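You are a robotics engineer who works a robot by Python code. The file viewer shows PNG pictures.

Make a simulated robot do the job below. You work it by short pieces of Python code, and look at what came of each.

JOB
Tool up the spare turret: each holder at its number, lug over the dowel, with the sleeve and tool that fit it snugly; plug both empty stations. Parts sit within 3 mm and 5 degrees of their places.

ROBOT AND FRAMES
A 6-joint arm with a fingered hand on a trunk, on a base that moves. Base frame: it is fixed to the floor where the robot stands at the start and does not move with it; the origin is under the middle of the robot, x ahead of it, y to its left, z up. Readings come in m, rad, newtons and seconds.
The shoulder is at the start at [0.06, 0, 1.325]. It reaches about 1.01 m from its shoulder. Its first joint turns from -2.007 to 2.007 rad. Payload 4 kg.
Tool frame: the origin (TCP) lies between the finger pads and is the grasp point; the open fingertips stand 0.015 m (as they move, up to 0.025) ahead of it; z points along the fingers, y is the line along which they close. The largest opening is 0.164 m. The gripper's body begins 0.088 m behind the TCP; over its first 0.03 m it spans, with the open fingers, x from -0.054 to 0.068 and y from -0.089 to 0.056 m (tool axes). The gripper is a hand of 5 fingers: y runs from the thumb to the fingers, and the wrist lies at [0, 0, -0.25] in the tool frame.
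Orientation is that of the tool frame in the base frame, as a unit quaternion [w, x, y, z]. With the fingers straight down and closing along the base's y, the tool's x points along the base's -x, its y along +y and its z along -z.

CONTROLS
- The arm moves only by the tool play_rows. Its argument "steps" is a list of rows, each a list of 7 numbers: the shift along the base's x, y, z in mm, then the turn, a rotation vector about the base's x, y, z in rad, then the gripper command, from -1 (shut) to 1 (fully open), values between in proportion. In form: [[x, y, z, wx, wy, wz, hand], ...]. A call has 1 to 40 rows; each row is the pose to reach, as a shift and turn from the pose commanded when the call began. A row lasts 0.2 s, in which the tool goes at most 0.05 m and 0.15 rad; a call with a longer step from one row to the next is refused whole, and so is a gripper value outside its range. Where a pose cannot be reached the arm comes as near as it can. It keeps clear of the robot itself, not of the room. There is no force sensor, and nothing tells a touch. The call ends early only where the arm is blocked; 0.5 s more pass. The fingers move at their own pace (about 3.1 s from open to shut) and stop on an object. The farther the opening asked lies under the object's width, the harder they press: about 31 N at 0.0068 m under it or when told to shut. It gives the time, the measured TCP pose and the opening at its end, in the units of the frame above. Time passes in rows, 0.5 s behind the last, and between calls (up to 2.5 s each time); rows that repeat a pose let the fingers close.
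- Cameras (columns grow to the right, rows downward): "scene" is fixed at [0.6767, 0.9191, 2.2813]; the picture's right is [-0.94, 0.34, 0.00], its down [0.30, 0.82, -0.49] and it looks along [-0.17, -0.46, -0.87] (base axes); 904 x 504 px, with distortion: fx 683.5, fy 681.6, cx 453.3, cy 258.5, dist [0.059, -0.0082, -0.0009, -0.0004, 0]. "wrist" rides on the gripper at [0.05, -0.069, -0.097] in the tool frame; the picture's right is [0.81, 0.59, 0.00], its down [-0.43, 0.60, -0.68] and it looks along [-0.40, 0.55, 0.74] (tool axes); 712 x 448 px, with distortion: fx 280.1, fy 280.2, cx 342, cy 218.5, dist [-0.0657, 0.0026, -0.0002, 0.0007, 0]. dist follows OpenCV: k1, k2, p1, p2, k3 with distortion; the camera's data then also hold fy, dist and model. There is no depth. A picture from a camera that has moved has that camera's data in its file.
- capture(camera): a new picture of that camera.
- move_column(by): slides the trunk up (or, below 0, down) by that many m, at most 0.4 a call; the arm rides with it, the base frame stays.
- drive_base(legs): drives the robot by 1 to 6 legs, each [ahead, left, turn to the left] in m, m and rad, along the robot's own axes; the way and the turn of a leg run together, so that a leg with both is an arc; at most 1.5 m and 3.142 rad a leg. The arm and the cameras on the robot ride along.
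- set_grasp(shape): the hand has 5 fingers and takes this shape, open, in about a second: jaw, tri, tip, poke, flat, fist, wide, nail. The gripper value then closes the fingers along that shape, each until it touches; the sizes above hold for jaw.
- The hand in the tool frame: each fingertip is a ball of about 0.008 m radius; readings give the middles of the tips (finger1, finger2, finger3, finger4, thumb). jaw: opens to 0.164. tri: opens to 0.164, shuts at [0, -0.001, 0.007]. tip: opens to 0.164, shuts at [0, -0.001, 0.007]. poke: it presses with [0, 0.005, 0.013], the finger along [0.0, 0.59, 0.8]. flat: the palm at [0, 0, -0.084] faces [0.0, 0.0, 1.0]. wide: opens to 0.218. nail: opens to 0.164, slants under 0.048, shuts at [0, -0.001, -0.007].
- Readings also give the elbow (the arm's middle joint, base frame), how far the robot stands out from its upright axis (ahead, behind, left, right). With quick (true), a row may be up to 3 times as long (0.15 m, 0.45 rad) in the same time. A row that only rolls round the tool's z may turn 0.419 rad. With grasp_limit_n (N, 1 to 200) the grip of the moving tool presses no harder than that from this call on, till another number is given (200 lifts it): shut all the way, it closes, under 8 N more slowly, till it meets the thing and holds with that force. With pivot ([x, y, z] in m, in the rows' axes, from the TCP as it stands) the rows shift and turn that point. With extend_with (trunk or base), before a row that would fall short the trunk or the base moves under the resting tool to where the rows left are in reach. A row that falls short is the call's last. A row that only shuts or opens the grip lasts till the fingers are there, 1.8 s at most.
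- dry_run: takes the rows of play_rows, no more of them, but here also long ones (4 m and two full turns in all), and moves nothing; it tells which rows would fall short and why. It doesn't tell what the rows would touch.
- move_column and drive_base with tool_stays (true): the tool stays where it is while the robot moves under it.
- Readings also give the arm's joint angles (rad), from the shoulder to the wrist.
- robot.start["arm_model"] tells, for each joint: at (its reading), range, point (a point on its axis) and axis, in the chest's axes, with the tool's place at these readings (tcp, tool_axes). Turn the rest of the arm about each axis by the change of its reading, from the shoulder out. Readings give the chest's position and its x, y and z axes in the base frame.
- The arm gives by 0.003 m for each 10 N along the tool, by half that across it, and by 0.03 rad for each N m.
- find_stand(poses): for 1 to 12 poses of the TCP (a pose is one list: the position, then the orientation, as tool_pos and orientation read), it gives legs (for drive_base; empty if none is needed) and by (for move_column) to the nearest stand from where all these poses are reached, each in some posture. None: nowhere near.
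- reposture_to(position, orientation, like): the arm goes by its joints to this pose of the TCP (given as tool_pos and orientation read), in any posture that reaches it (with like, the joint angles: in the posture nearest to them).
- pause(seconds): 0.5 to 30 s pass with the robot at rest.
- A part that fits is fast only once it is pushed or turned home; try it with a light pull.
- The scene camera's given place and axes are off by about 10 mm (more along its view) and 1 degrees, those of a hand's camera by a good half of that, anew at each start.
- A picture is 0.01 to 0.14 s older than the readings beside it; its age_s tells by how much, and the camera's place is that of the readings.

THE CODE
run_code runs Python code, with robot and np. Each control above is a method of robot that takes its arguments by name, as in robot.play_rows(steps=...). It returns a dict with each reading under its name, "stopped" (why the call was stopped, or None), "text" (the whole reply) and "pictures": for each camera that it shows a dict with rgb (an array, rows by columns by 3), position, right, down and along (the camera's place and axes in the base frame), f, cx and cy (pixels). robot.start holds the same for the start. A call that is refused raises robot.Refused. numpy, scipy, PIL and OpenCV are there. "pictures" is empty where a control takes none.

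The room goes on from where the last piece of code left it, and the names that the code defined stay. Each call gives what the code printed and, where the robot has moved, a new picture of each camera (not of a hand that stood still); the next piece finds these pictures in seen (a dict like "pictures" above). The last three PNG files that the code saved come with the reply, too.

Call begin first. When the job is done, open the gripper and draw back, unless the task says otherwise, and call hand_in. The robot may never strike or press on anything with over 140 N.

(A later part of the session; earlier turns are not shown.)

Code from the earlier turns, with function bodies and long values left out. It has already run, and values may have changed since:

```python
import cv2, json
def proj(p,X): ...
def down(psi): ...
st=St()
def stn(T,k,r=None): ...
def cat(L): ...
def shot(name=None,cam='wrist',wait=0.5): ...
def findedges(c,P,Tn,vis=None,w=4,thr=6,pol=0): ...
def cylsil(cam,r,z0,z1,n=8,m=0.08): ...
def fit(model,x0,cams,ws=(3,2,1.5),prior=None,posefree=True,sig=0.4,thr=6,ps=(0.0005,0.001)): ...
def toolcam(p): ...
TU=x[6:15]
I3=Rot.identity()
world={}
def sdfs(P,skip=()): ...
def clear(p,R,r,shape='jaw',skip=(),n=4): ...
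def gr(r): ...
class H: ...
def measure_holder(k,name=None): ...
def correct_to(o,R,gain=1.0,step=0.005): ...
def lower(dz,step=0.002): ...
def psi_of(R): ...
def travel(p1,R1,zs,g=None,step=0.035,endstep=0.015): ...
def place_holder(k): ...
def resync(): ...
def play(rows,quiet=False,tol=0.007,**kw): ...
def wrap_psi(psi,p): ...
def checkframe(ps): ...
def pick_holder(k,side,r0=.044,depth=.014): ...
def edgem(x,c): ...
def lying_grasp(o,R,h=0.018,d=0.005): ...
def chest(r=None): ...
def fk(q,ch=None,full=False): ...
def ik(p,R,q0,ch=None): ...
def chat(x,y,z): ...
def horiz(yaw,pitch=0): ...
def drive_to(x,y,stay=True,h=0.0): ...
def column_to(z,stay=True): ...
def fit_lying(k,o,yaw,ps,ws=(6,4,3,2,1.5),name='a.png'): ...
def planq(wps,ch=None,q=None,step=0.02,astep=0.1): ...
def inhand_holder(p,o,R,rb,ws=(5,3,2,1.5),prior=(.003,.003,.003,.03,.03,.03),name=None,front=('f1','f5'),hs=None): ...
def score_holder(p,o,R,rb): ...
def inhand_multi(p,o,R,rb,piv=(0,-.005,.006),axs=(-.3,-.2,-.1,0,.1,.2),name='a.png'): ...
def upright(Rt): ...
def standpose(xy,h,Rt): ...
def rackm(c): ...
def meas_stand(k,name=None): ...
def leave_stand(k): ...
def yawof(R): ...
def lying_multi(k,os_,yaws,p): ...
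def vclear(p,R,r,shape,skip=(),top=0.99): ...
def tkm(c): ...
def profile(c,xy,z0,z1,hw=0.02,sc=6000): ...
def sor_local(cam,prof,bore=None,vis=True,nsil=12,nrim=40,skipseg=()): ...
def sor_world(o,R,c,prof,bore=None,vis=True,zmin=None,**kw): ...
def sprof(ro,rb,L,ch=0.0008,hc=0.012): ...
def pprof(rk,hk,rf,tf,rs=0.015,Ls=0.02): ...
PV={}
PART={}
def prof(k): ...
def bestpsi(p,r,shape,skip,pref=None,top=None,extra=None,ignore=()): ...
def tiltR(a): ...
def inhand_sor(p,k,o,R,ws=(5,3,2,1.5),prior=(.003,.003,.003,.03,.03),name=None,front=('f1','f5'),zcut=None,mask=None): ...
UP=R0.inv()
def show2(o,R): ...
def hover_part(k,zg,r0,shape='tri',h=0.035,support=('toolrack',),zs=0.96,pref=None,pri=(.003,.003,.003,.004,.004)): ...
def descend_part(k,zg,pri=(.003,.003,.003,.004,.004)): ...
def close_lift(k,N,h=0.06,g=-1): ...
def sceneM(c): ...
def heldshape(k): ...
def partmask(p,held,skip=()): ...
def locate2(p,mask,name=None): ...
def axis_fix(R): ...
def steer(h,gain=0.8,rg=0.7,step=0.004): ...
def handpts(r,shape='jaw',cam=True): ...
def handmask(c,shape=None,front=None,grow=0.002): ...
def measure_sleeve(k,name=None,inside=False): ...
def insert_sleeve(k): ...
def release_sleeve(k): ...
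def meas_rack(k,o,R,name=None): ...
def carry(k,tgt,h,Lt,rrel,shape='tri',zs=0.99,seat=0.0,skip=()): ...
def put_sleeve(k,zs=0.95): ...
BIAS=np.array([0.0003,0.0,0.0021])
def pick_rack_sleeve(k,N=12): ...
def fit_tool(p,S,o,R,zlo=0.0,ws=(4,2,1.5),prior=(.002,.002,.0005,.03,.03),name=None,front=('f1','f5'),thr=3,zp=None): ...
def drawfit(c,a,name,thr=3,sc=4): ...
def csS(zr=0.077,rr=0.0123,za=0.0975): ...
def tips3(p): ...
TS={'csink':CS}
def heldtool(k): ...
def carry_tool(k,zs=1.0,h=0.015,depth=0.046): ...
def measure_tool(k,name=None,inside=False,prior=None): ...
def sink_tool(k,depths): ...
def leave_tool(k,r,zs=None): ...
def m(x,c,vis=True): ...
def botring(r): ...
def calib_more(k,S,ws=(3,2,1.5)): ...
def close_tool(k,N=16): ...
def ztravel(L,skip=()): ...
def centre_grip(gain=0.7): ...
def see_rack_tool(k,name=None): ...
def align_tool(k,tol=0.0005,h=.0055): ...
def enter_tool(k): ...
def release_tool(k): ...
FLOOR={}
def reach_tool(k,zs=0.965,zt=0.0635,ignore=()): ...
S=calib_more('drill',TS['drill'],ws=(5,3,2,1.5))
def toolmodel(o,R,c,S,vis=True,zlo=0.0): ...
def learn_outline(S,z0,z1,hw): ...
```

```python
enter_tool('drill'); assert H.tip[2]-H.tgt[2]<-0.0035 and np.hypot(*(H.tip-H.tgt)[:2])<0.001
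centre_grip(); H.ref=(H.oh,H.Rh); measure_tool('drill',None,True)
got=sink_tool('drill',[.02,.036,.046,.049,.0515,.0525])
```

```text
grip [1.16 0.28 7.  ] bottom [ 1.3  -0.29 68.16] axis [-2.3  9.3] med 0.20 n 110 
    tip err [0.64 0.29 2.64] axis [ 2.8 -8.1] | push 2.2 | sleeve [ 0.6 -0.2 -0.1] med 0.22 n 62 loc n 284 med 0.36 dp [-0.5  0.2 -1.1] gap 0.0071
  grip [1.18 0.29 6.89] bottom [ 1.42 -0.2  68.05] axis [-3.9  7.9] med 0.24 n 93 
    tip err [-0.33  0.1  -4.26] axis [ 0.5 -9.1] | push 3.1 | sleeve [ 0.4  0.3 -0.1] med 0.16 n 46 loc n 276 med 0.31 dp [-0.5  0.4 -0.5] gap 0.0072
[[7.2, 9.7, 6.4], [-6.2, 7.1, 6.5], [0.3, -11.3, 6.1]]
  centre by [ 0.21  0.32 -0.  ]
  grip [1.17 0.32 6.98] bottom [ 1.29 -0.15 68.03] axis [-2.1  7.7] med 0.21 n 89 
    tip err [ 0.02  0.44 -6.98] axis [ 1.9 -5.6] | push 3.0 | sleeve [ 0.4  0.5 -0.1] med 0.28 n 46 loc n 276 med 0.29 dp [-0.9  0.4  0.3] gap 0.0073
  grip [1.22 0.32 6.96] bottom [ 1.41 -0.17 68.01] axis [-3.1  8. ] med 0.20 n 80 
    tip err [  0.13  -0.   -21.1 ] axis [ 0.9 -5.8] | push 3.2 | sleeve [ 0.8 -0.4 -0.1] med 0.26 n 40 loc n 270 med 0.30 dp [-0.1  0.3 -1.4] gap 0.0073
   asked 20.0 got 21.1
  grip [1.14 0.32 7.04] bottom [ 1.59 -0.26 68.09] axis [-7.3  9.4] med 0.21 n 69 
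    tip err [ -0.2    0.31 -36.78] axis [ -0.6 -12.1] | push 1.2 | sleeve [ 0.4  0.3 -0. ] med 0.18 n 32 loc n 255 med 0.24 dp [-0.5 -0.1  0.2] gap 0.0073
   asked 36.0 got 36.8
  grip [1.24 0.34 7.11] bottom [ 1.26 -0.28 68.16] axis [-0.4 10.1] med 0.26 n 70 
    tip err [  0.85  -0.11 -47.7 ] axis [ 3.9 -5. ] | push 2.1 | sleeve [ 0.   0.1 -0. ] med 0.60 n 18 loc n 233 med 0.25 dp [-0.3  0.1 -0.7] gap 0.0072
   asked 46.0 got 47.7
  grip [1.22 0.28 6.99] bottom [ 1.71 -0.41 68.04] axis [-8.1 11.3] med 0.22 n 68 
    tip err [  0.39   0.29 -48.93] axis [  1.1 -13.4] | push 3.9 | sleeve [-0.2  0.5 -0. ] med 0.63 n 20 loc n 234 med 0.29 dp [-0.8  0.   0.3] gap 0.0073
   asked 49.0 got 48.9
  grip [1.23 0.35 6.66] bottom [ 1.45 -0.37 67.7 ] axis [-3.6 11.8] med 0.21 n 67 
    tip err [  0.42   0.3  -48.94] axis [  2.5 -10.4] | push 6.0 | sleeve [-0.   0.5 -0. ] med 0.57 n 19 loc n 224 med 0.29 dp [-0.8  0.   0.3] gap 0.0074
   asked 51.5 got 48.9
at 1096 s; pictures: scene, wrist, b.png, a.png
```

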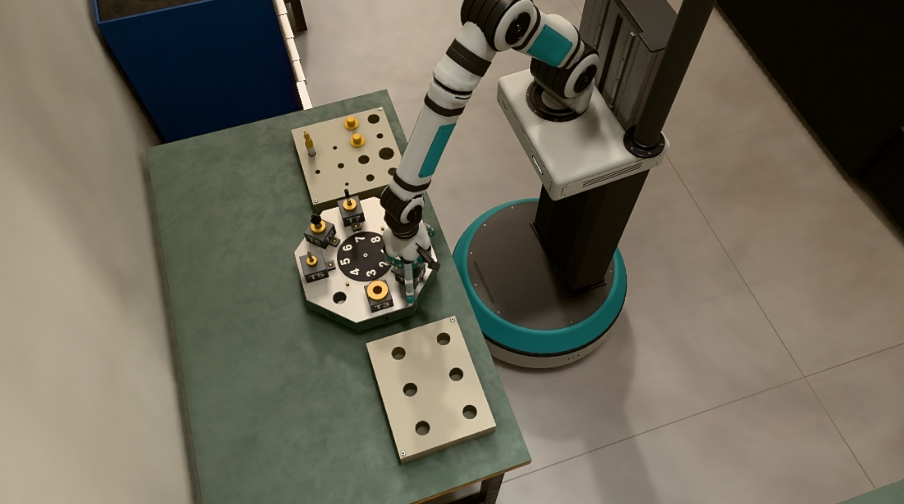

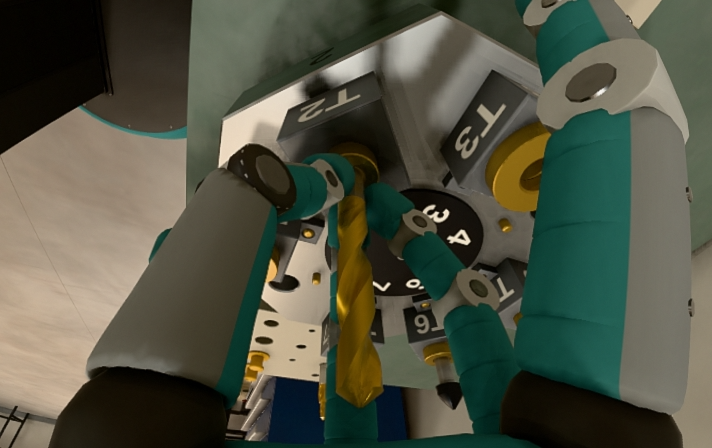

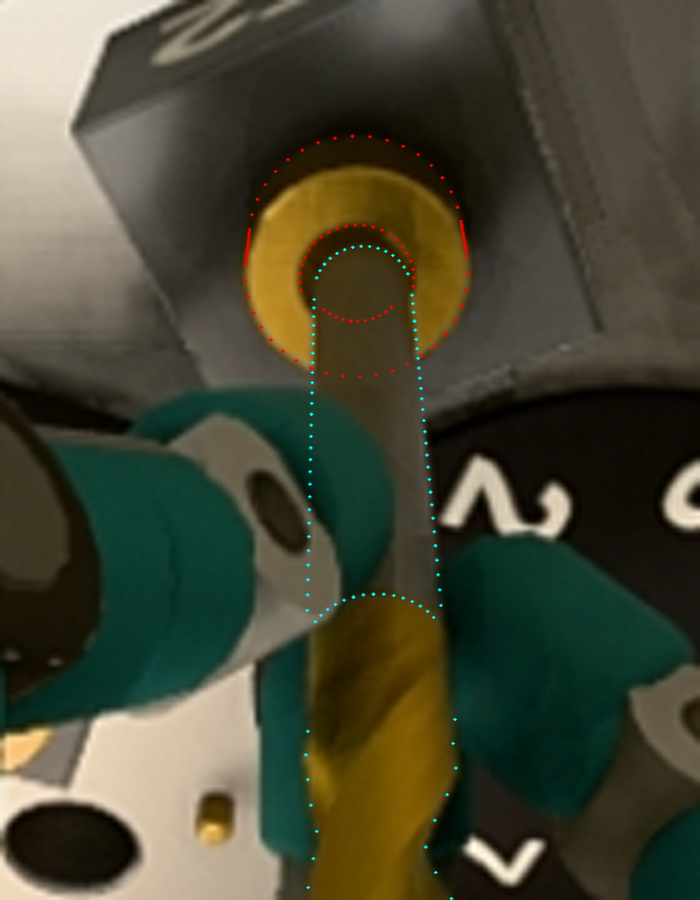

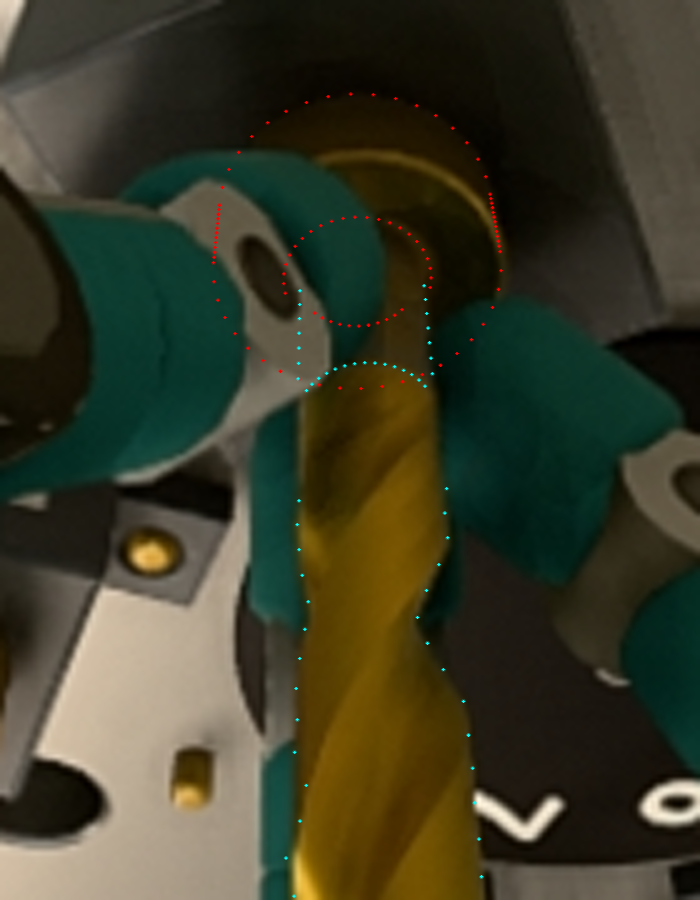

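```python
release_tool('drill')
reach_tool('mill',zs=ztravel(0.018),zt=0.0635); S=calib_more('mill',TS['mill'],ws=(5,3,2,1.5)); TS['mill']=learn_outline(S,0.082,0.134,0.013)
```

```text
grip [1.4  0.48 6.1 ] bottom [ 1.71 -0.19 66.8 ] axis [-5.2 10.9] med 0.24 n 69 
    tip err [  0.38   0.03 -49.94] axis [ 0.1 -9.3] | push 2.1 | sleeve [ 0.6  0.2 -0.1] med 0.24 n 32 loc n 272 med 0.33 dp [-0.1 -0.4 -1. ] gap 0.0254
mill psi -2.05 (19.5, 'toolrack', 'f2t')
  located: vs prior [-0.02 -0.07  0.58] vs cmd [-0.72  0.96  2.58] rot vs cmd [7.  2.1 2.3] n 65 med 0.14
  grip point [-0.72  1.88 87.67] lateral fix [ 0.11  0.08 -0.  ] hole rim says radial 0.95 (n 15)
  located: vs prior [-0.56  0.5   0.07] vs cmd [-0.55  0.09  2.48] rot vs cmd [7.3 3.6 2.3] n 23 med 0.16
  grip point [ 1.31 -0.09  9.93] lateral fix [ 0.32  0.23 -0.  ] hole rim says radial 0.85 (n 12)
  located: vs prior [-0.43 -0.24  0.06] vs cmd [0.24 0.15 2.4 ] rot vs cmd [6.1 3.3 3.6] n 20 med 0.19
  grip point [-0.13  0.19  6.91] lateral fix [ 0.58  0.42 -0.  ] hole rim says radial 0.87 (n 11)
  shape [0.0723] [0.0001]
31
at 1113 s; pictures: scene, wrist, b.png, c.png
```

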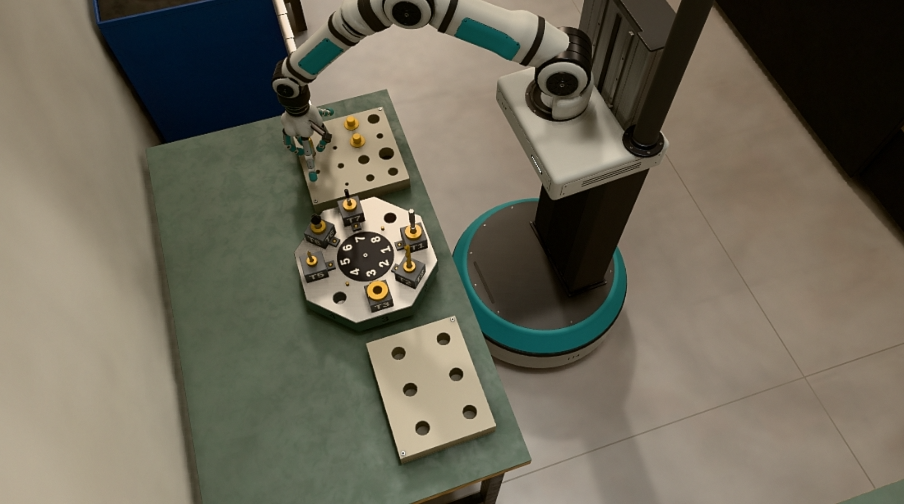

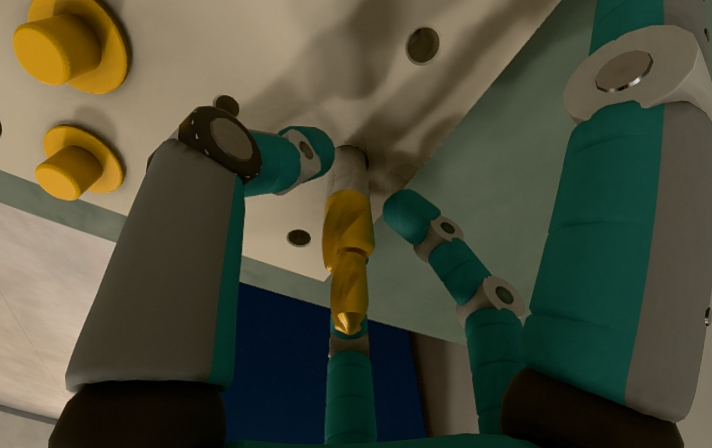

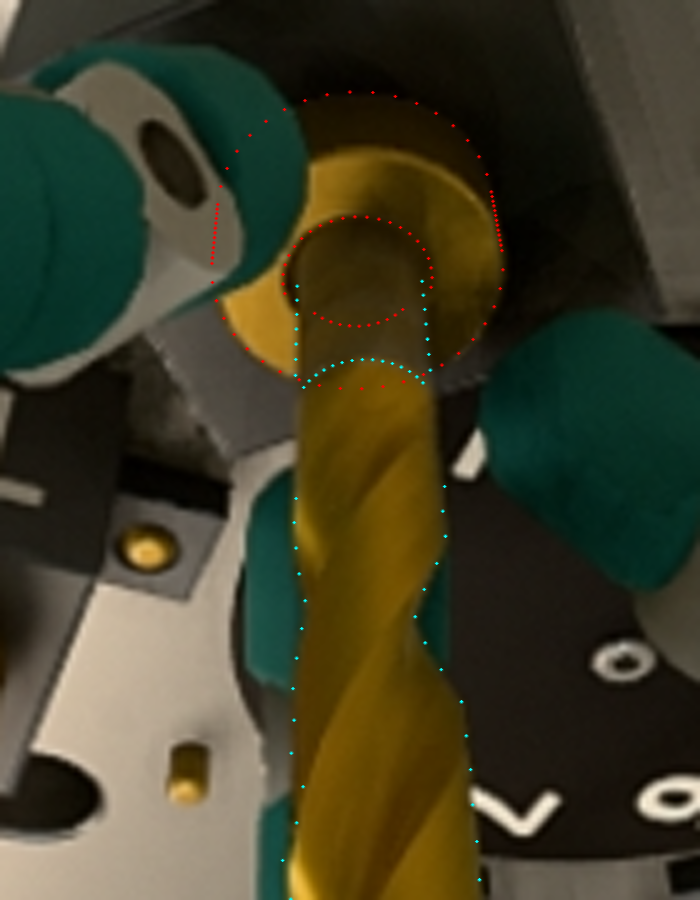

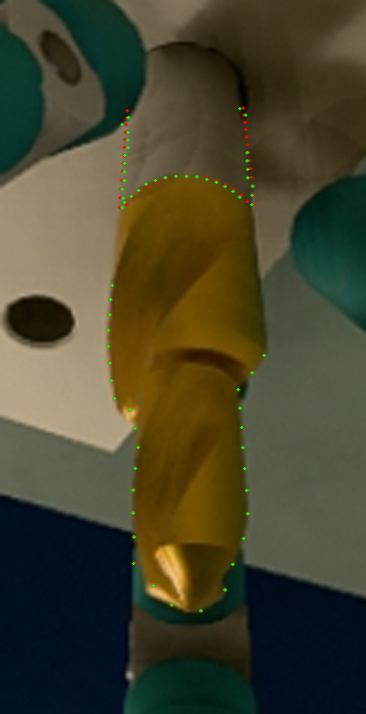

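```python
close_tool('mill',N=22)
```

```text
grip [-0.59  0.05  6.94] bottom [-1.02  0.12 70.34] axis [ 6.8 -1.2] med 0.25 n 55 0.0134 [[8.7, 10.7, 6.5], [-9.4, 12.1, 7.1], [0.3, -14.3, 7.1]] [ 0.3292 -0.7801  2.1917]
grip [-0.93 -0.11  7.41] bottom [-0.31 -0.74 70.74] axis [-9.8  9.8] med 0.17 n 76 0.0134 [[8.8, 11.3, 6.7], [-9.4, 12.1, 7.1], [-0.3, -14.9, 5.9]] [0.5292 0.5199 2.2917]
grip [-0.98  0.09  6.92] bottom [ 0.29 -1.1  70.64] axis [-20.   18.8] med 0.14 n 98 0.014 [[8.8, 11.3, 6.7], [-9.4, 12.1, 7.1], [-0.3, -14.9, 5.9]] [ 0.1292 -0.7801  1.9917]
at 1120 s; pictures: scene, wrist, a.png, b.png
```

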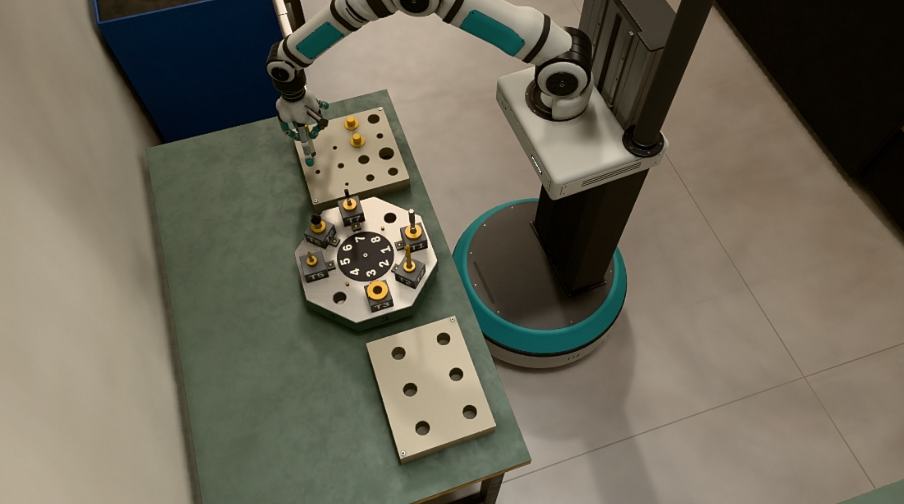

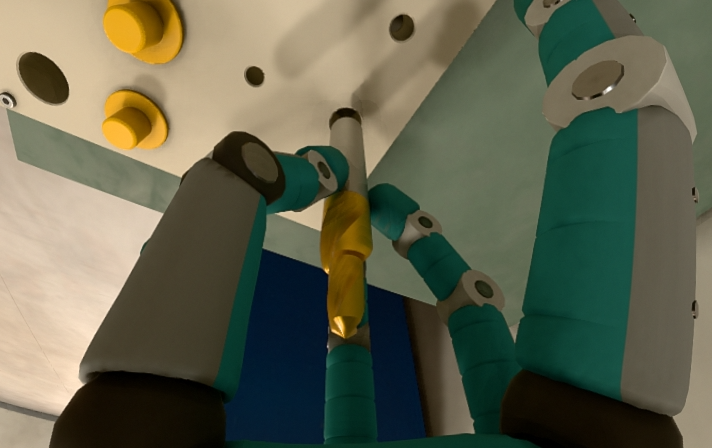

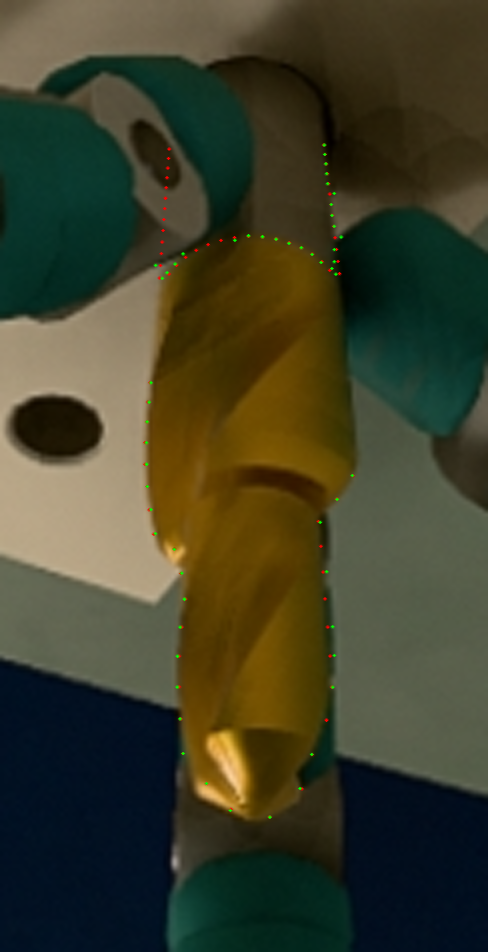

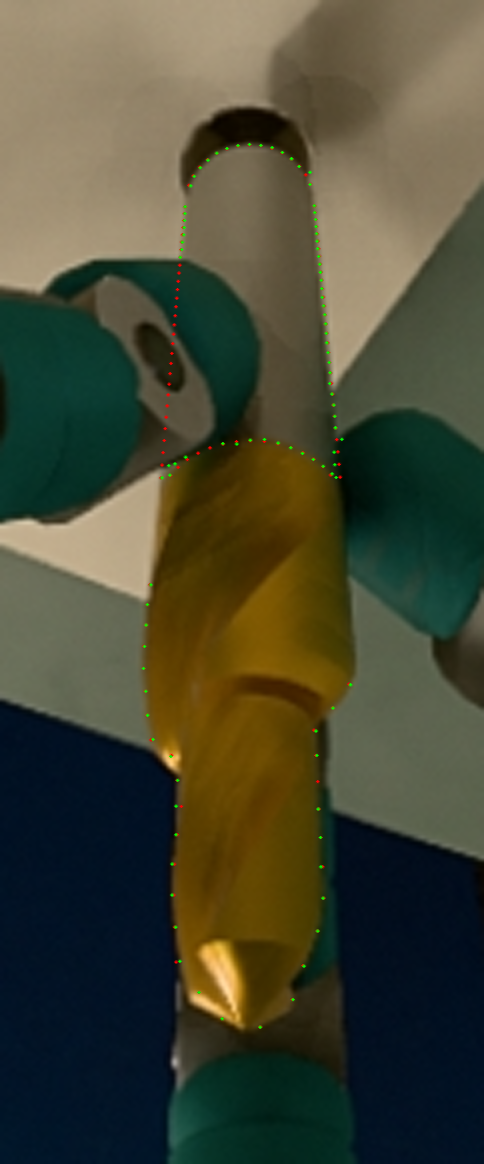

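```python
carry_tool('mill',zs=ztravel(0.072,('mill',)),depth=0.05,h=0.018); measure_tool('mill'); align_tool('mill')
```

```text
place psi -2.09 (18.9, 'C', 'f4s')
  grip [-0.76  0.07  7.12] bottom [ 0.59 -1.15 70.73] axis [-21.2  19.1] med 0.18 n 94 
    tip err [-0.97  0.88 17.95] axis [ 4.5 -8. ] | push 2.6 | sleeve [ 1.1  0.2 -0.1] med 0.29 n 68 loc n 341 med 0.34 dp [ 0.4 -0.1  0.5] gap 0.0139
  grip [-0.79  0.2   7.02] bottom [ 0.6  -1.35 70.72] axis [-21.8  24.2] med 0.19 n 94 
    tip err [0.4  0.54 7.04] axis [ 1.5 -6.8] | push 1.9 | sleeve [ 1.   0.1 -0.2] med 0.26 n 70 loc n 326 med 0.38 dp [0.2 0.4 0.1] gap 0.0141
  grip [-0.77  0.09  6.96] bottom [ 0.43 -1.2  70.67] axis [-18.8  20.2] med 0.15 n 91 
    tip err [-0.08 -0.09  6.14] axis [3.3 5.4] | push 3.7 | sleeve [1. 0. 0.] med 0.21 n 69 loc n 328 med 0.41 dp [-0.1  0.2 -0.4] gap 0.0143
at 1134 s; pictures: scene, wrist, a.png
```

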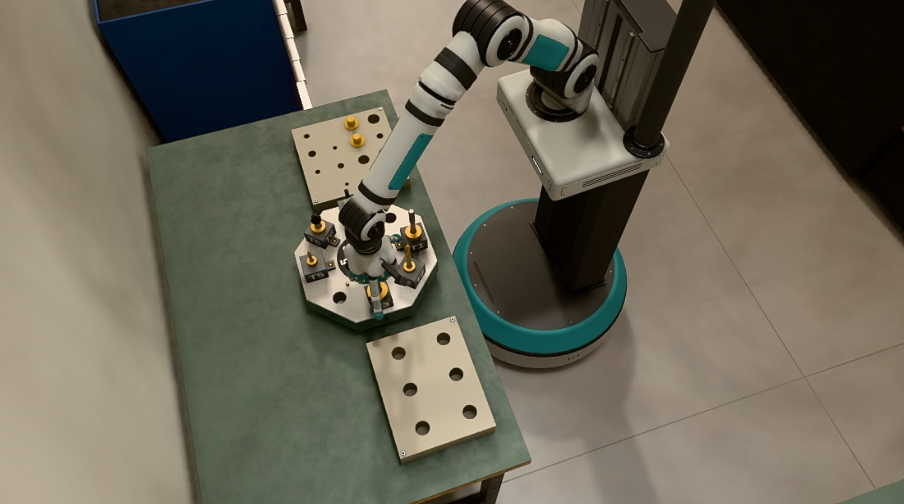

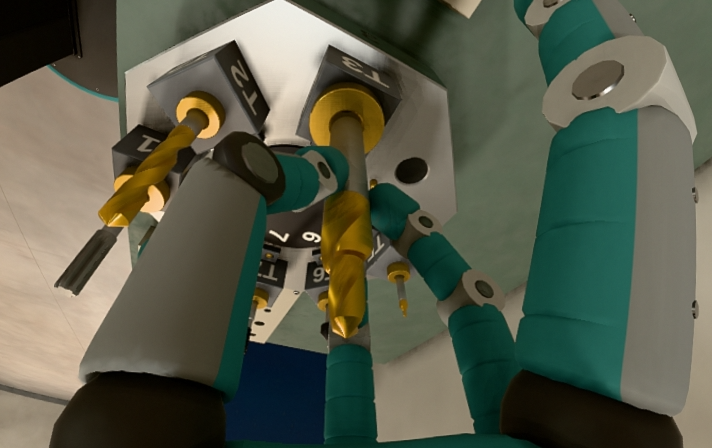

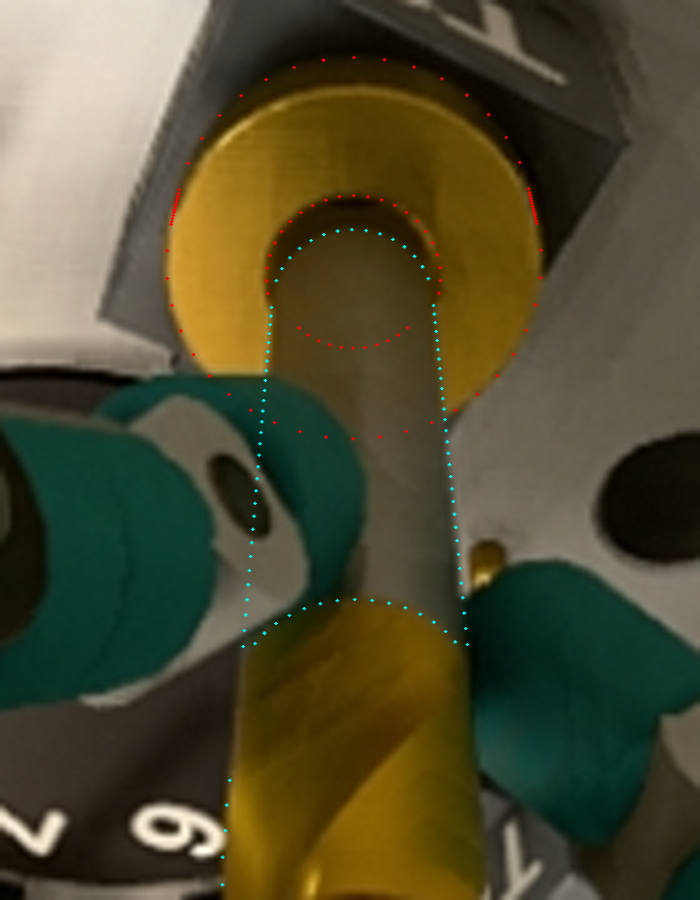

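```python
pf=st.p+BIAS-[0,0,0.058]; cl=clear(pf,st.R,0.025,'tri',('A','T3'),6); print(cl)
P_,R_,lab_=handpts(0.025,'tri'); d=sdfs(st.R.apply(P_)+pf,())['drill']-R_; print(d.min(),lab_[d.argmin()],d[lab_.index('cam')])
assert cl[0][0]>8
enter_tool('mill'); assert H.tip[2]-H.tgt[2]<-0.0035 and np.hypot(*(H.tip-H.tgt)[:2])<0.001
centre_grip(); H.ref=(H.oh,H.Rh); measure_tool('mill',None,True)
got=sink_tool('mill',[.02,.036,.046,.049,.0515,.0535])
```

```text
[(18.2, 'drill', 'f4'), (18.4, 'C', 'f4s'), (20.5, 'T2', 'f4s'), (38.6, 'T1', 'f4s'), (42.1, 'E', 'f4t'), (44.8, 'reamer', 'f4t')]
0.01820646373098642 f4 0.10481130454820528
  grip [-0.78 -0.04  7.02] bottom [ 0.52 -1.14 70.67] axis [-20.4  17.2] med 0.22 n 94 
    tip err [ 0.04 -0.16  2.23] axis [0.1 7.3] | push 3.3 | sleeve [ 0.7  0.7 -0. ] med 0.22 n 68 loc n 327 med 0.35 dp [-0.4 -0.2  0.2] gap 0.014
  grip [-0.71 -0.15  6.98] bottom [ 0.85 -1.5  70.61] axis [-24.5  21.2] med 0.18 n 73 
    tip err [-0.63  0.33 -4.29] axis [2.5 0.2] | push 4.4 | sleeve [ 1.2 -0.2 -0.2] med 0.23 n 52 loc n 309 med 0.43 dp [-0.3  0.3 -0.3] gap 0.014
[[8.7, 10.3, 6.3], [-9.4, 12.1, 7.1], [-0.3, -14.9, 5.9]]
  centre by [ 0.33 -0.24 -0.  ]
  grip [-0.7  -0.08  7.05] bottom [ 1.18 -1.7  70.62] axis [-29.6  25.6] med 0.18 n 73 
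    tip err [-0.66  0.35 -7.21] axis [ 3.1 -5.8] | push 3.0 | sleeve [ 0.8  0.5 -0.2] med 0.20 n 52 loc n 296 med 0.30 dp [ 0.2 -0.1 -0.3] gap 0.014
  grip [-0.67  0.11  7.1 ] bottom [ 1.1  -1.59 70.67] axis [-27.7  26.6] med 0.16 n 61 
    tip err [ -0.6    0.24 -21.03] axis [ 4.9 -5.8] | push 2.1 | sleeve [ 0.8  0.3 -0.2] med 0.25 n 49 loc n 255 med 0.20 dp [-0.2  0.5  0.4] gap 0.014
   asked 20.0 got 21.0
  grip [-0.74 -0.04  7.07] bottom [ 0.99 -1.67 70.64] axis [-27.2  25.6] med 0.19 n 58 
    tip err [ -0.48   0.18 -36.32] axis [ 6.3 -4.3] | push 3.8 | sleeve [ 1.1 -0.3 -0.1] med 0.28 n 38 loc n 256 med 0.34 dp [ 0.5  0.2 -0.2] gap 0.0139
   asked 36.0 got 36.3
  grip [-0.64 -0.04  7.  ] bottom [ 0.6  -1.85 70.58] axis [-19.5  28.5] med 0.25 n 54 
    tip err [ -0.1    0.19 -46.51] axis [10.3  0.9] | push 4.1 | sleeve [ 0.1  0.5 -0. ] med 0.22 n 27 loc n 258 med 0.24 dp [ 1.1  0.9 -1.1] gap 0.0137
   asked 46.0 got 46.5
  grip [-0.77 -0.09  7.07] bottom [ 0.64 -1.8  70.65] axis [-22.3  27. ] med 0.24 n 53 
    tip err [ -0.44   0.15 -48.91] axis [11.1  0.6] | push 4.4 | sleeve [ 0.8 -0.2  0. ] med 0.30 n 26 loc n 244 med 0.28 dp [-0.1 -0.3  0. ] gap 0.0136
   asked 49.0 got 48.9
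  grip [-0.79  0.01  6.57] bottom [ 0.52 -1.93 70.15] axis [-20.6  30.5] med 0.24 n 50 
    tip err [ -0.32   0.06 -48.96] axis [13.1 -0.9] | push 5.5 | sleeve [ 0.8 -0.2  0. ] med 0.31 n 27 loc n 245 med 0.32 dp [-0.1 -0.1  0.3] gap 0.0137
   asked 51.5 got 49.0
at 1149 s; pictures: scene, wrist, b.png, a.png
```

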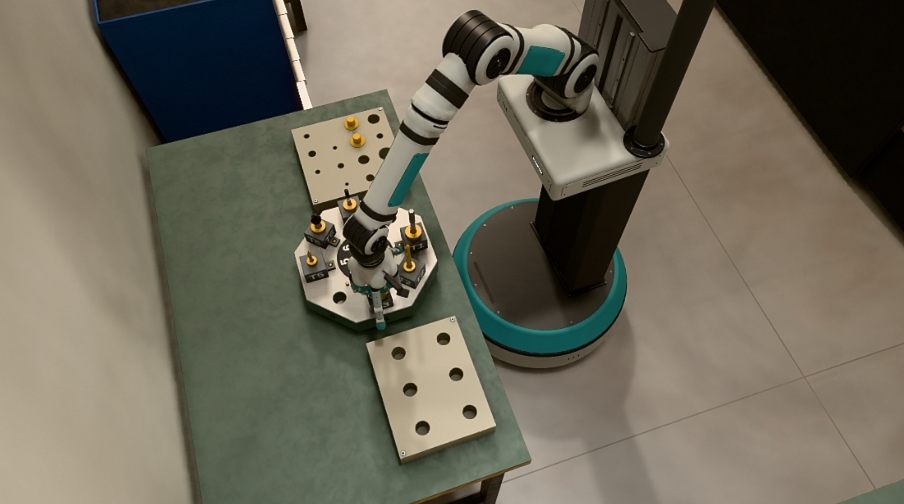

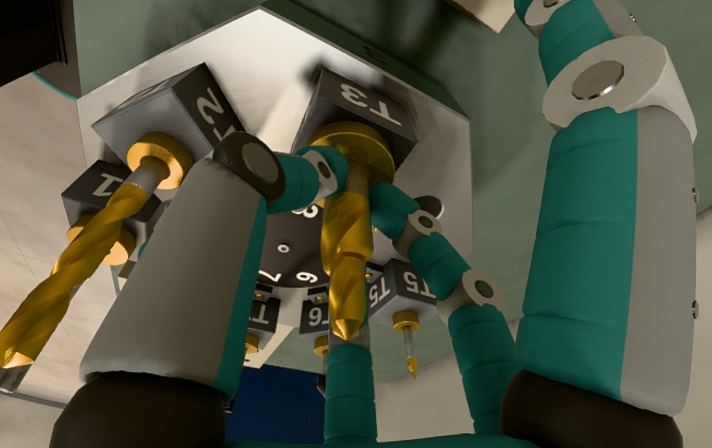

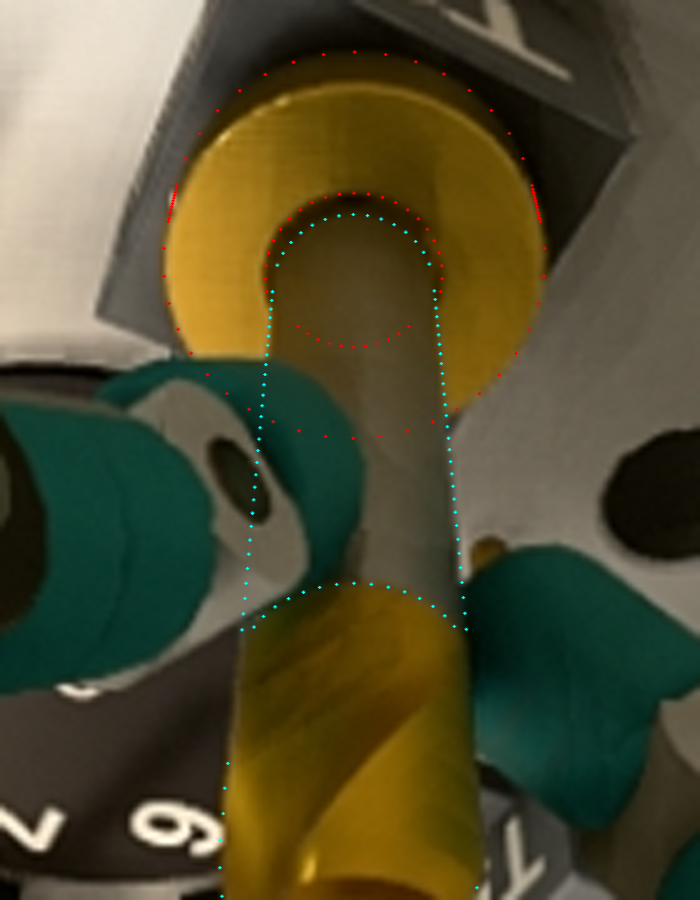

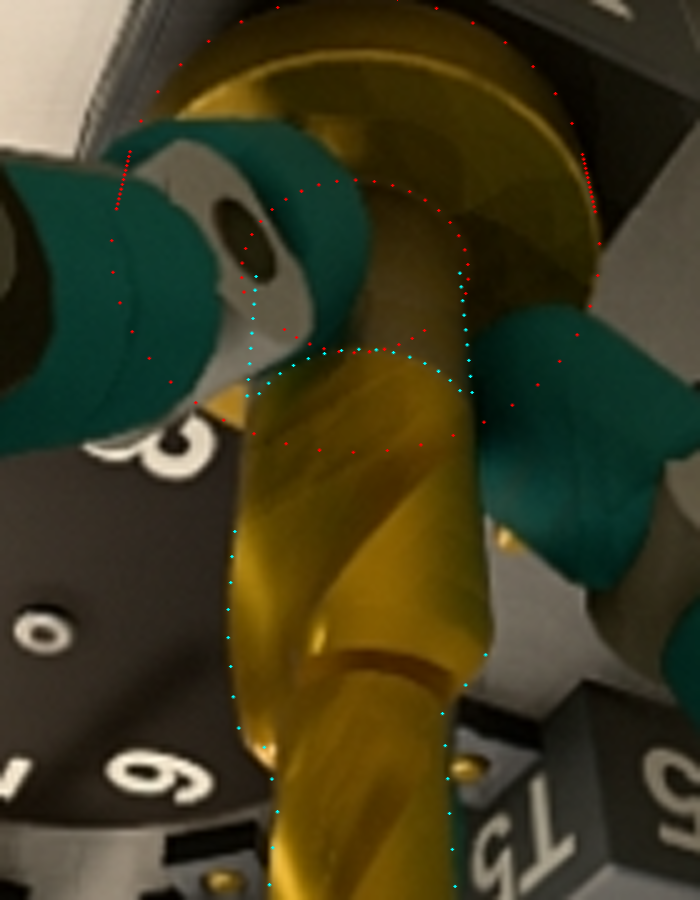

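```python
release_tool('mill'); print(PV, FLOOR)
for k in('P1','P2'): PART[k]=dict(prof=pprof(0.01085,0.0193,0.0207,0.0043,0.0149,0.02),ro=0.01085)
PART['P1']['st']=4; PART['P2']['st']=8
hover_part('P1',0.0075,0.01085+.008+.006,zs=ztravel(0.018),h=0.035)
```

```text
grip [-0.66  0.66  6.22] bottom [ 0.73 -1.12 69.33] axis [-22.1  28.1] med 0.15 n 57 
    tip err [ -0.33  -0.48 -48.93] axis [ 8.9 -0.1] | push 2.5 | sleeve [ 0.2  0.5 -0. ] med 0.17 n 29 loc n 262 med 0.20 dp [0.7 1.2 0.7] gap 0.0341
{'P1': array([ 0.4895, -0.2889,  0.8163,  0.0108,  0.0193,  0.0207,  0.0043]), 'P2': array([ 0.4868, -0.3525,  0.8164,  0.0108,  0.0193,  0.0207,  0.0043])} {'tap': np.float64(0.8313713912266886), 'reamer': np.float64(0.8311781366317795), 'drill': np.float64(0.8301446269088949), 'mill': np.float64(0.8313516243615915)}
P1 psi -2.16 (14.2, 'P2', 'f3')
  in hand mm [ 0.16  1.15 34.24] tilt mrad [-3.3  0.3] med 0.2 n 52 sd [0.11 0.17 0.31 3.43 3.5 ]
at 1163 s; pictures: scene, wrist, b.png, a.png
```

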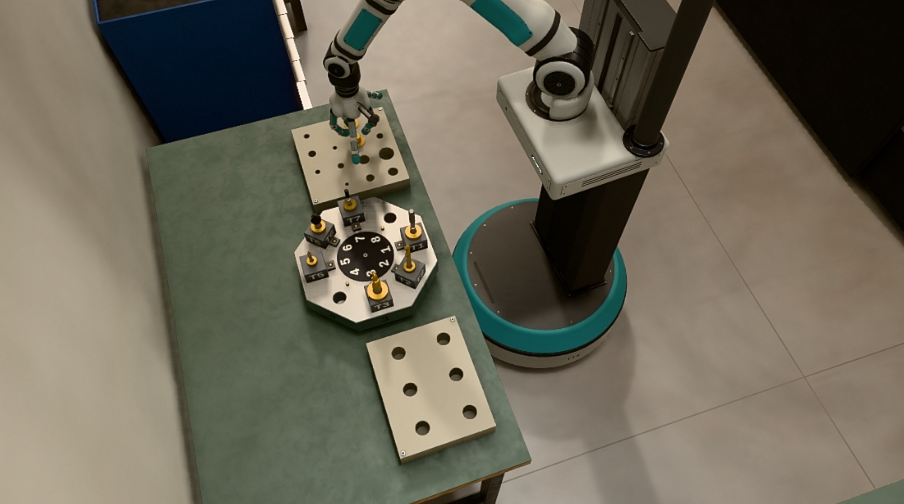

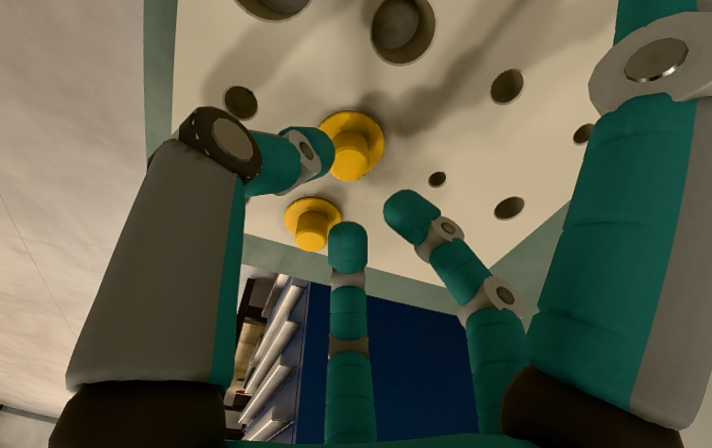

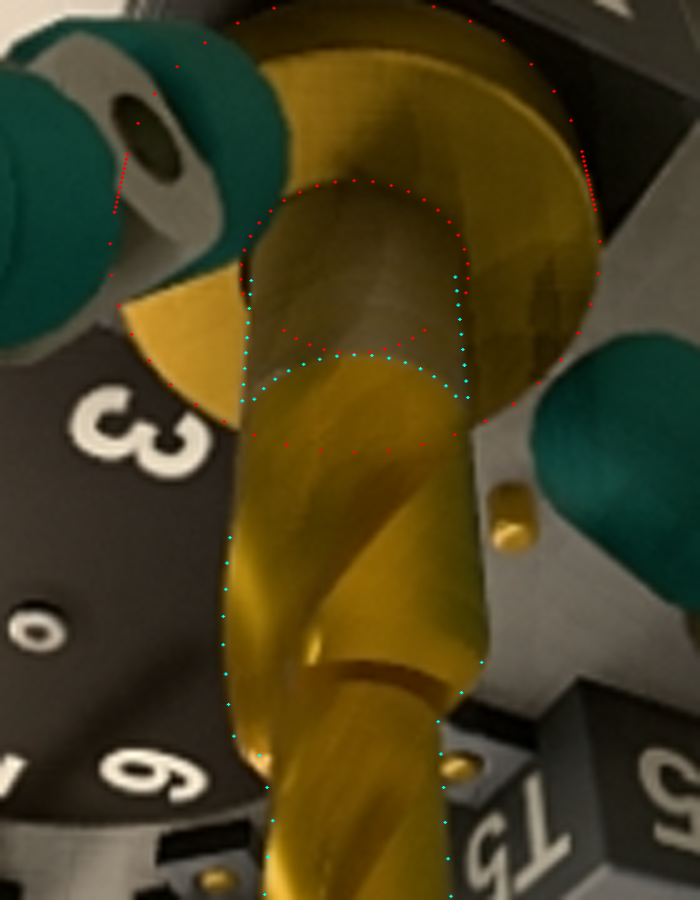

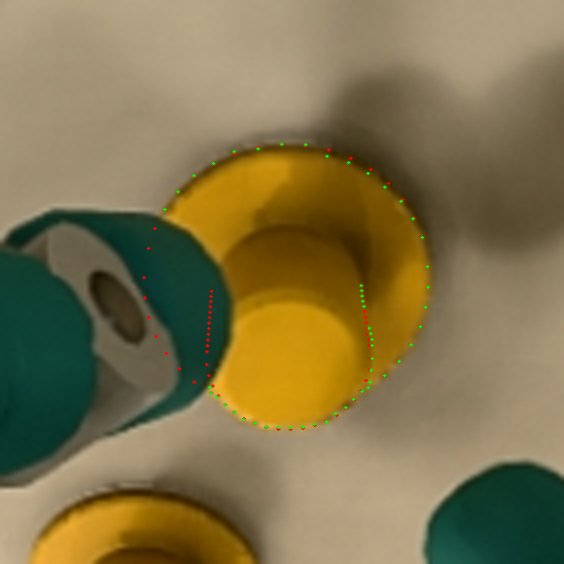

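```python
descend_part('P1',0.0075,pri=(.002,.002,.0008,.004,.004)); assert abs(H.oh[2]+0.0005)<0.002
close_lift('P1',15,h=0.05)
```

```text
in hand mm [-0.76  0.34  3.68] tilt mrad [2.3 4.9] med 0.3 n 61 sd [0.12 0.17 0.22 3.41 3.15]
  in hand mm [-0.59 -0.13 -0.03] tilt mrad [0.6 3.1] med 0.29 n 67 sd [0.11 0.16 0.2  3.32 3.03]
  gap 0.0174 [[9.8, 12.8, 6.2], [-9.2, 13.7, 6.7], [0.3, -16.3, 6.1]]
  in hand mm [-0.7   1.49 -0.6 ] tilt mrad [10.2 12. ] med 0.34 n 55 sd [0.14 0.2  0.23 8.45 5.96]
  in hand mm [ 0.19  0.11 -1.94] tilt mrad [-18.6  28.2] med 0.19 n 63 sd [0.13 0.2  0.22 4.38 3.93]
  gap 0.0175 [[9.8, 12.8, 6.2], [-9.2, 13.7, 6.7], [0.3, -16.3, 6.1]]
at 1171 s; pictures: scene, wrist, a.png, b.png
```

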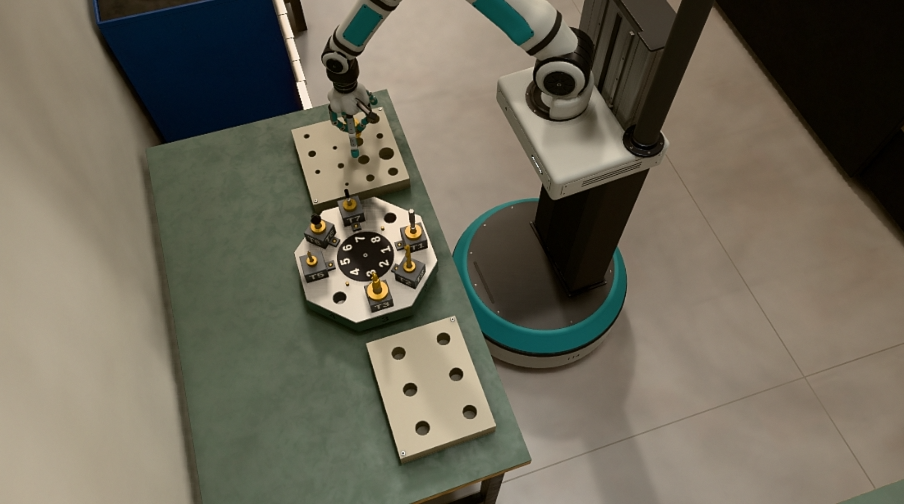

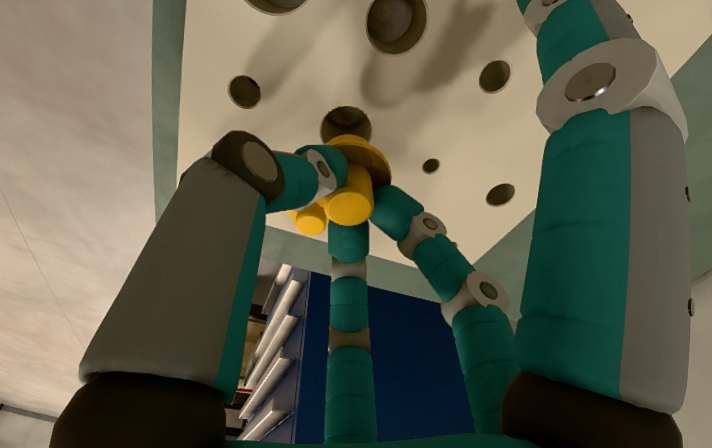

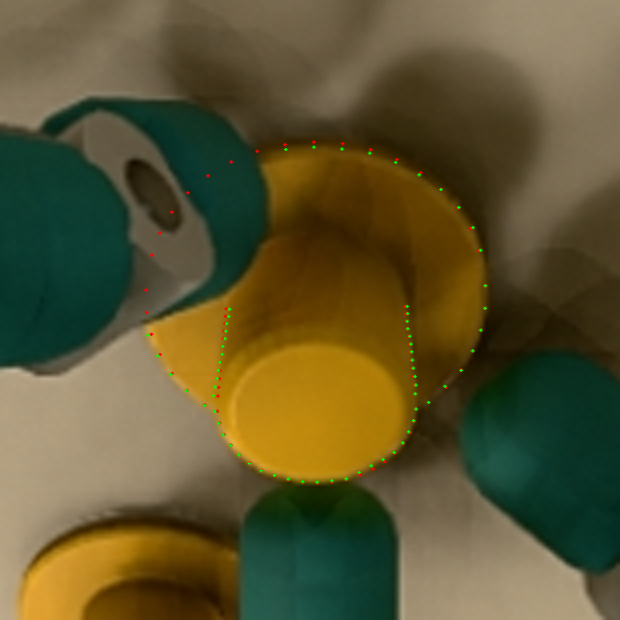

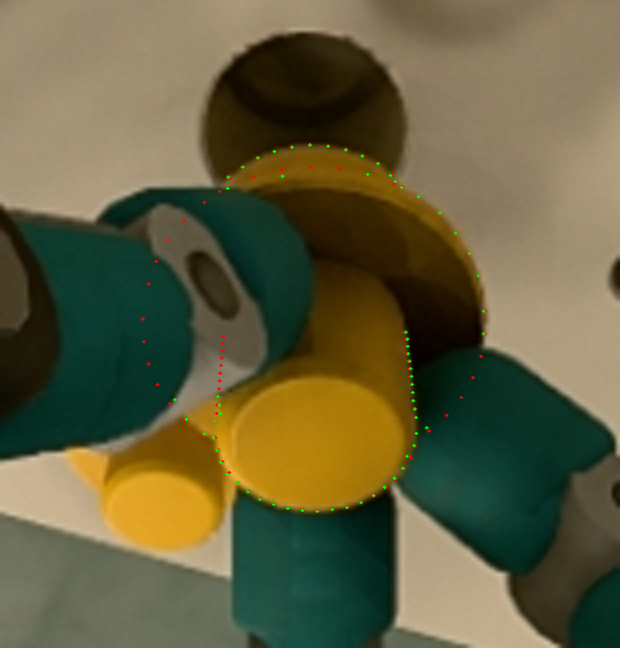

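```python
p=shot(); c=toolcam(p); c['mask']=handmask(p,front=('f1','f5','f2'),grow=0.0005)
def m(x,c,vis=True):
    R=tiltR(x[3:5])*UP; P,Tn,V=sor_world(x[:3],R,c,pprof(0.01085,0.0193,0.0207,0.0043,x[6],x[5]),None,vis,skipseg=())
    cam=R.inv().apply(c['position']-x[:3]); a=np.arctan2(cam[1],cam[0])+np.linspace(-1.1,1.1,15); e=np.c_[np.cos(a),np.sin(a),0*a]; t=np.c_[-np.sin(a),np.cos(a),0*a]
    Q=np.vstack([e*0.0202+[0,0,-0.0196],e*0.0103+[0,0,-0.0003]])
    return np.vstack([P,R.apply(Q)+x[:3]]),np.vstack([Tn,R.apply(np.vstack([t,t]))]),(np.r_[V,np.ones(15,bool),np.zeros(15,bool)] if vis else None)
for L0 in (0.0205,0.023,0.026):
    x=fit(m,[-0.0006,0.001,-0.0005,0.005,0.01,L0,0.0149],[c],ws=(3,2,1.5),prior=[.001,.001,.0005,.03,.03,.004,.0003],posefree=False,thr=4); print((x*1000).round(2),(fit.sd*1000).round(2),round(fit.med,2),fit.n)
drawfit(c,m(x,c),'a.png',4,6)
```

```text
[ -0.31   0.44  -1.33 -18.97   2.57  17.99  15.  ] [ 0.14  0.18  0.18 10.96  7.31  0.81  0.23] 0.2 59
[ -0.41   0.52  -1.27 -16.    10.2   23.76  15.14] [ 0.14  0.19  0.19 12.55  7.83  1.13  0.21] 0.28 53
[ -0.29   0.44  -1.35 -21.89   3.98  26.96  14.78] [ 0.14  0.19  0.19 13.5   7.4   1.73  0.24] 0.22 50
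at 1172 s; pictures: scene, wrist, a.png
```

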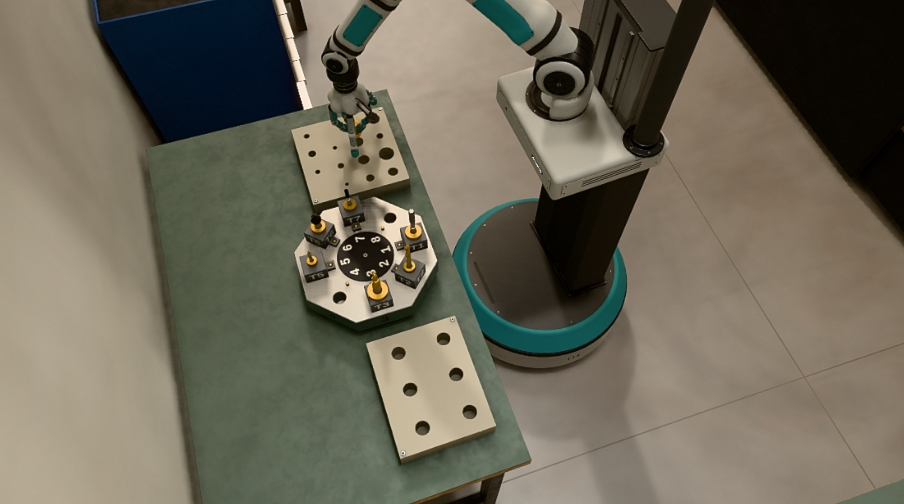

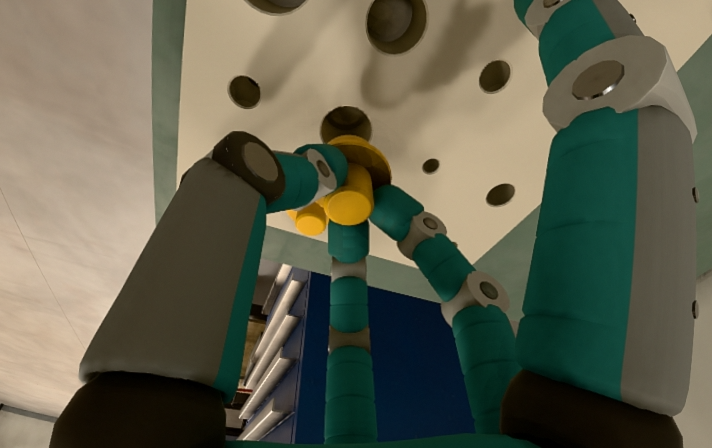

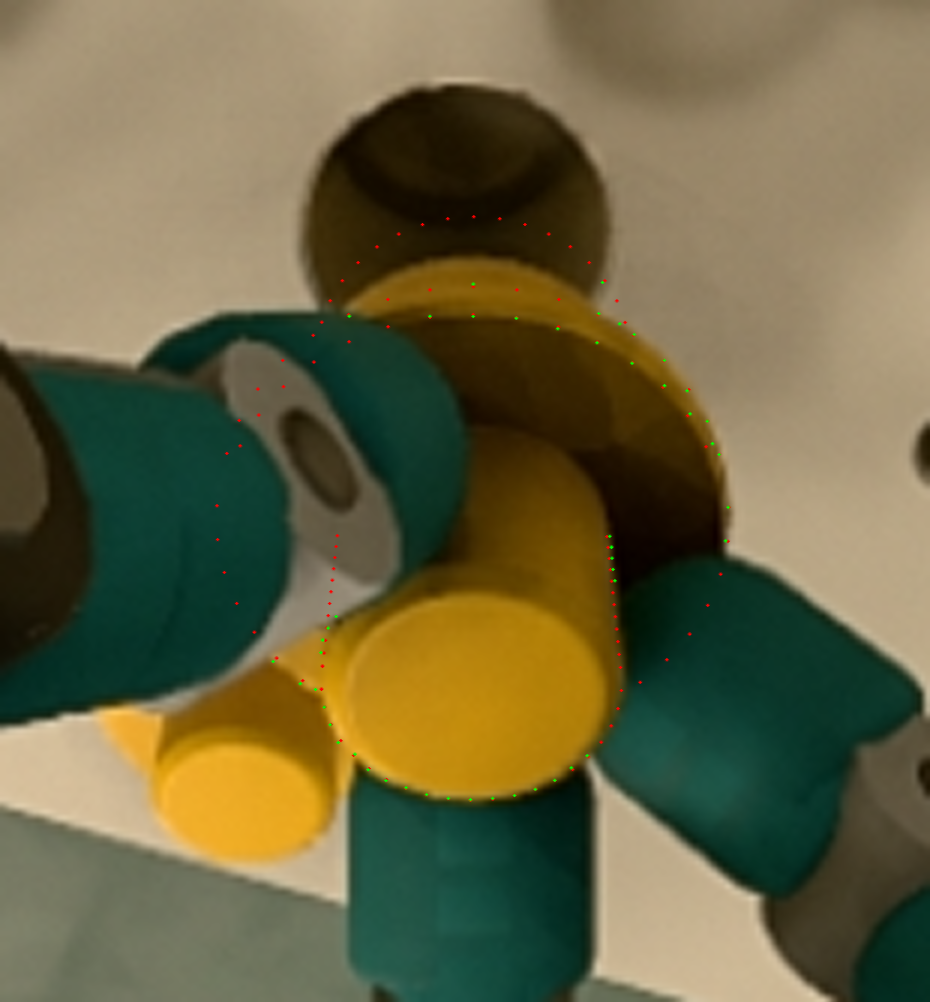

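```python
print(TU)
for k in('P1','P2'): PART[k]['prof']=pprof(0.01085,0.0193,0.0207,0.0043,0.0149,0.018)
H.oh,H.Rh=inhand_sor(p,'P1',np.array([-0.00031,0.00044,-0.00133]),tiltR([-0.019,0.0026])*UP,ws=(2,1.5),prior=(.0006,.0006,.0003,.015,.015),front=('f1','f5','f2')); show2(H.oh,H.Rh)
for i in(4,8):
    pg=np.r_[stn(TU,i)[:2],TU[2]+.0236-.0013]; mid=-1.571+np.arctan2(pg[1],pg[0]-.06); print(i,pg,mid)
    for psi in mid+np.arange(-2.7,2.71,0.15):
        v=vclear(pg,down(psi),.024,'tri',('turret',),1.04)
        if v[0]>6: print('  ',round(psi,2),v,clear(pg,down(psi),.024,'tri',(),3))
```

```text
[0.5818 0.0841 0.826  3.1001 0.1249 0.0158 0.0698 0.1637 0.0029]
  in hand mm [-0.16  0.22 -1.57] tilt mrad [-0.7 19. ] med 0.17 n 50 sd [0.13 0.16 0.18 4.41 4.45]
4 [0.6737 0.1687 0.8483] -1.3027232795202162
   -4.0 (10.7, 'dowel', 'f2t') [(7.3, 'turret', 'f2t'), (10.7, 'dowel', 'f2t'), (13.6, 'T3', 'f3')]
   -3.85 (7.5, 'T3', 'f4s') [(7.3, 'turret', 'f2t'), (7.5, 'T3', 'f4s'), (8.9, 'dowel', 'f3')]
8 [ 0.4899 -0.0004  0.8483] -1.5720029831973648
   -0.82 (11.4, 'dowel', 'f3t') [(7.3, 'turret', 'f2t'), (11.4, 'dowel', 'f3t'), (14.6, 'T1', 'f2')]
at 1172 s; pictures: none, as the robot has not moved
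```

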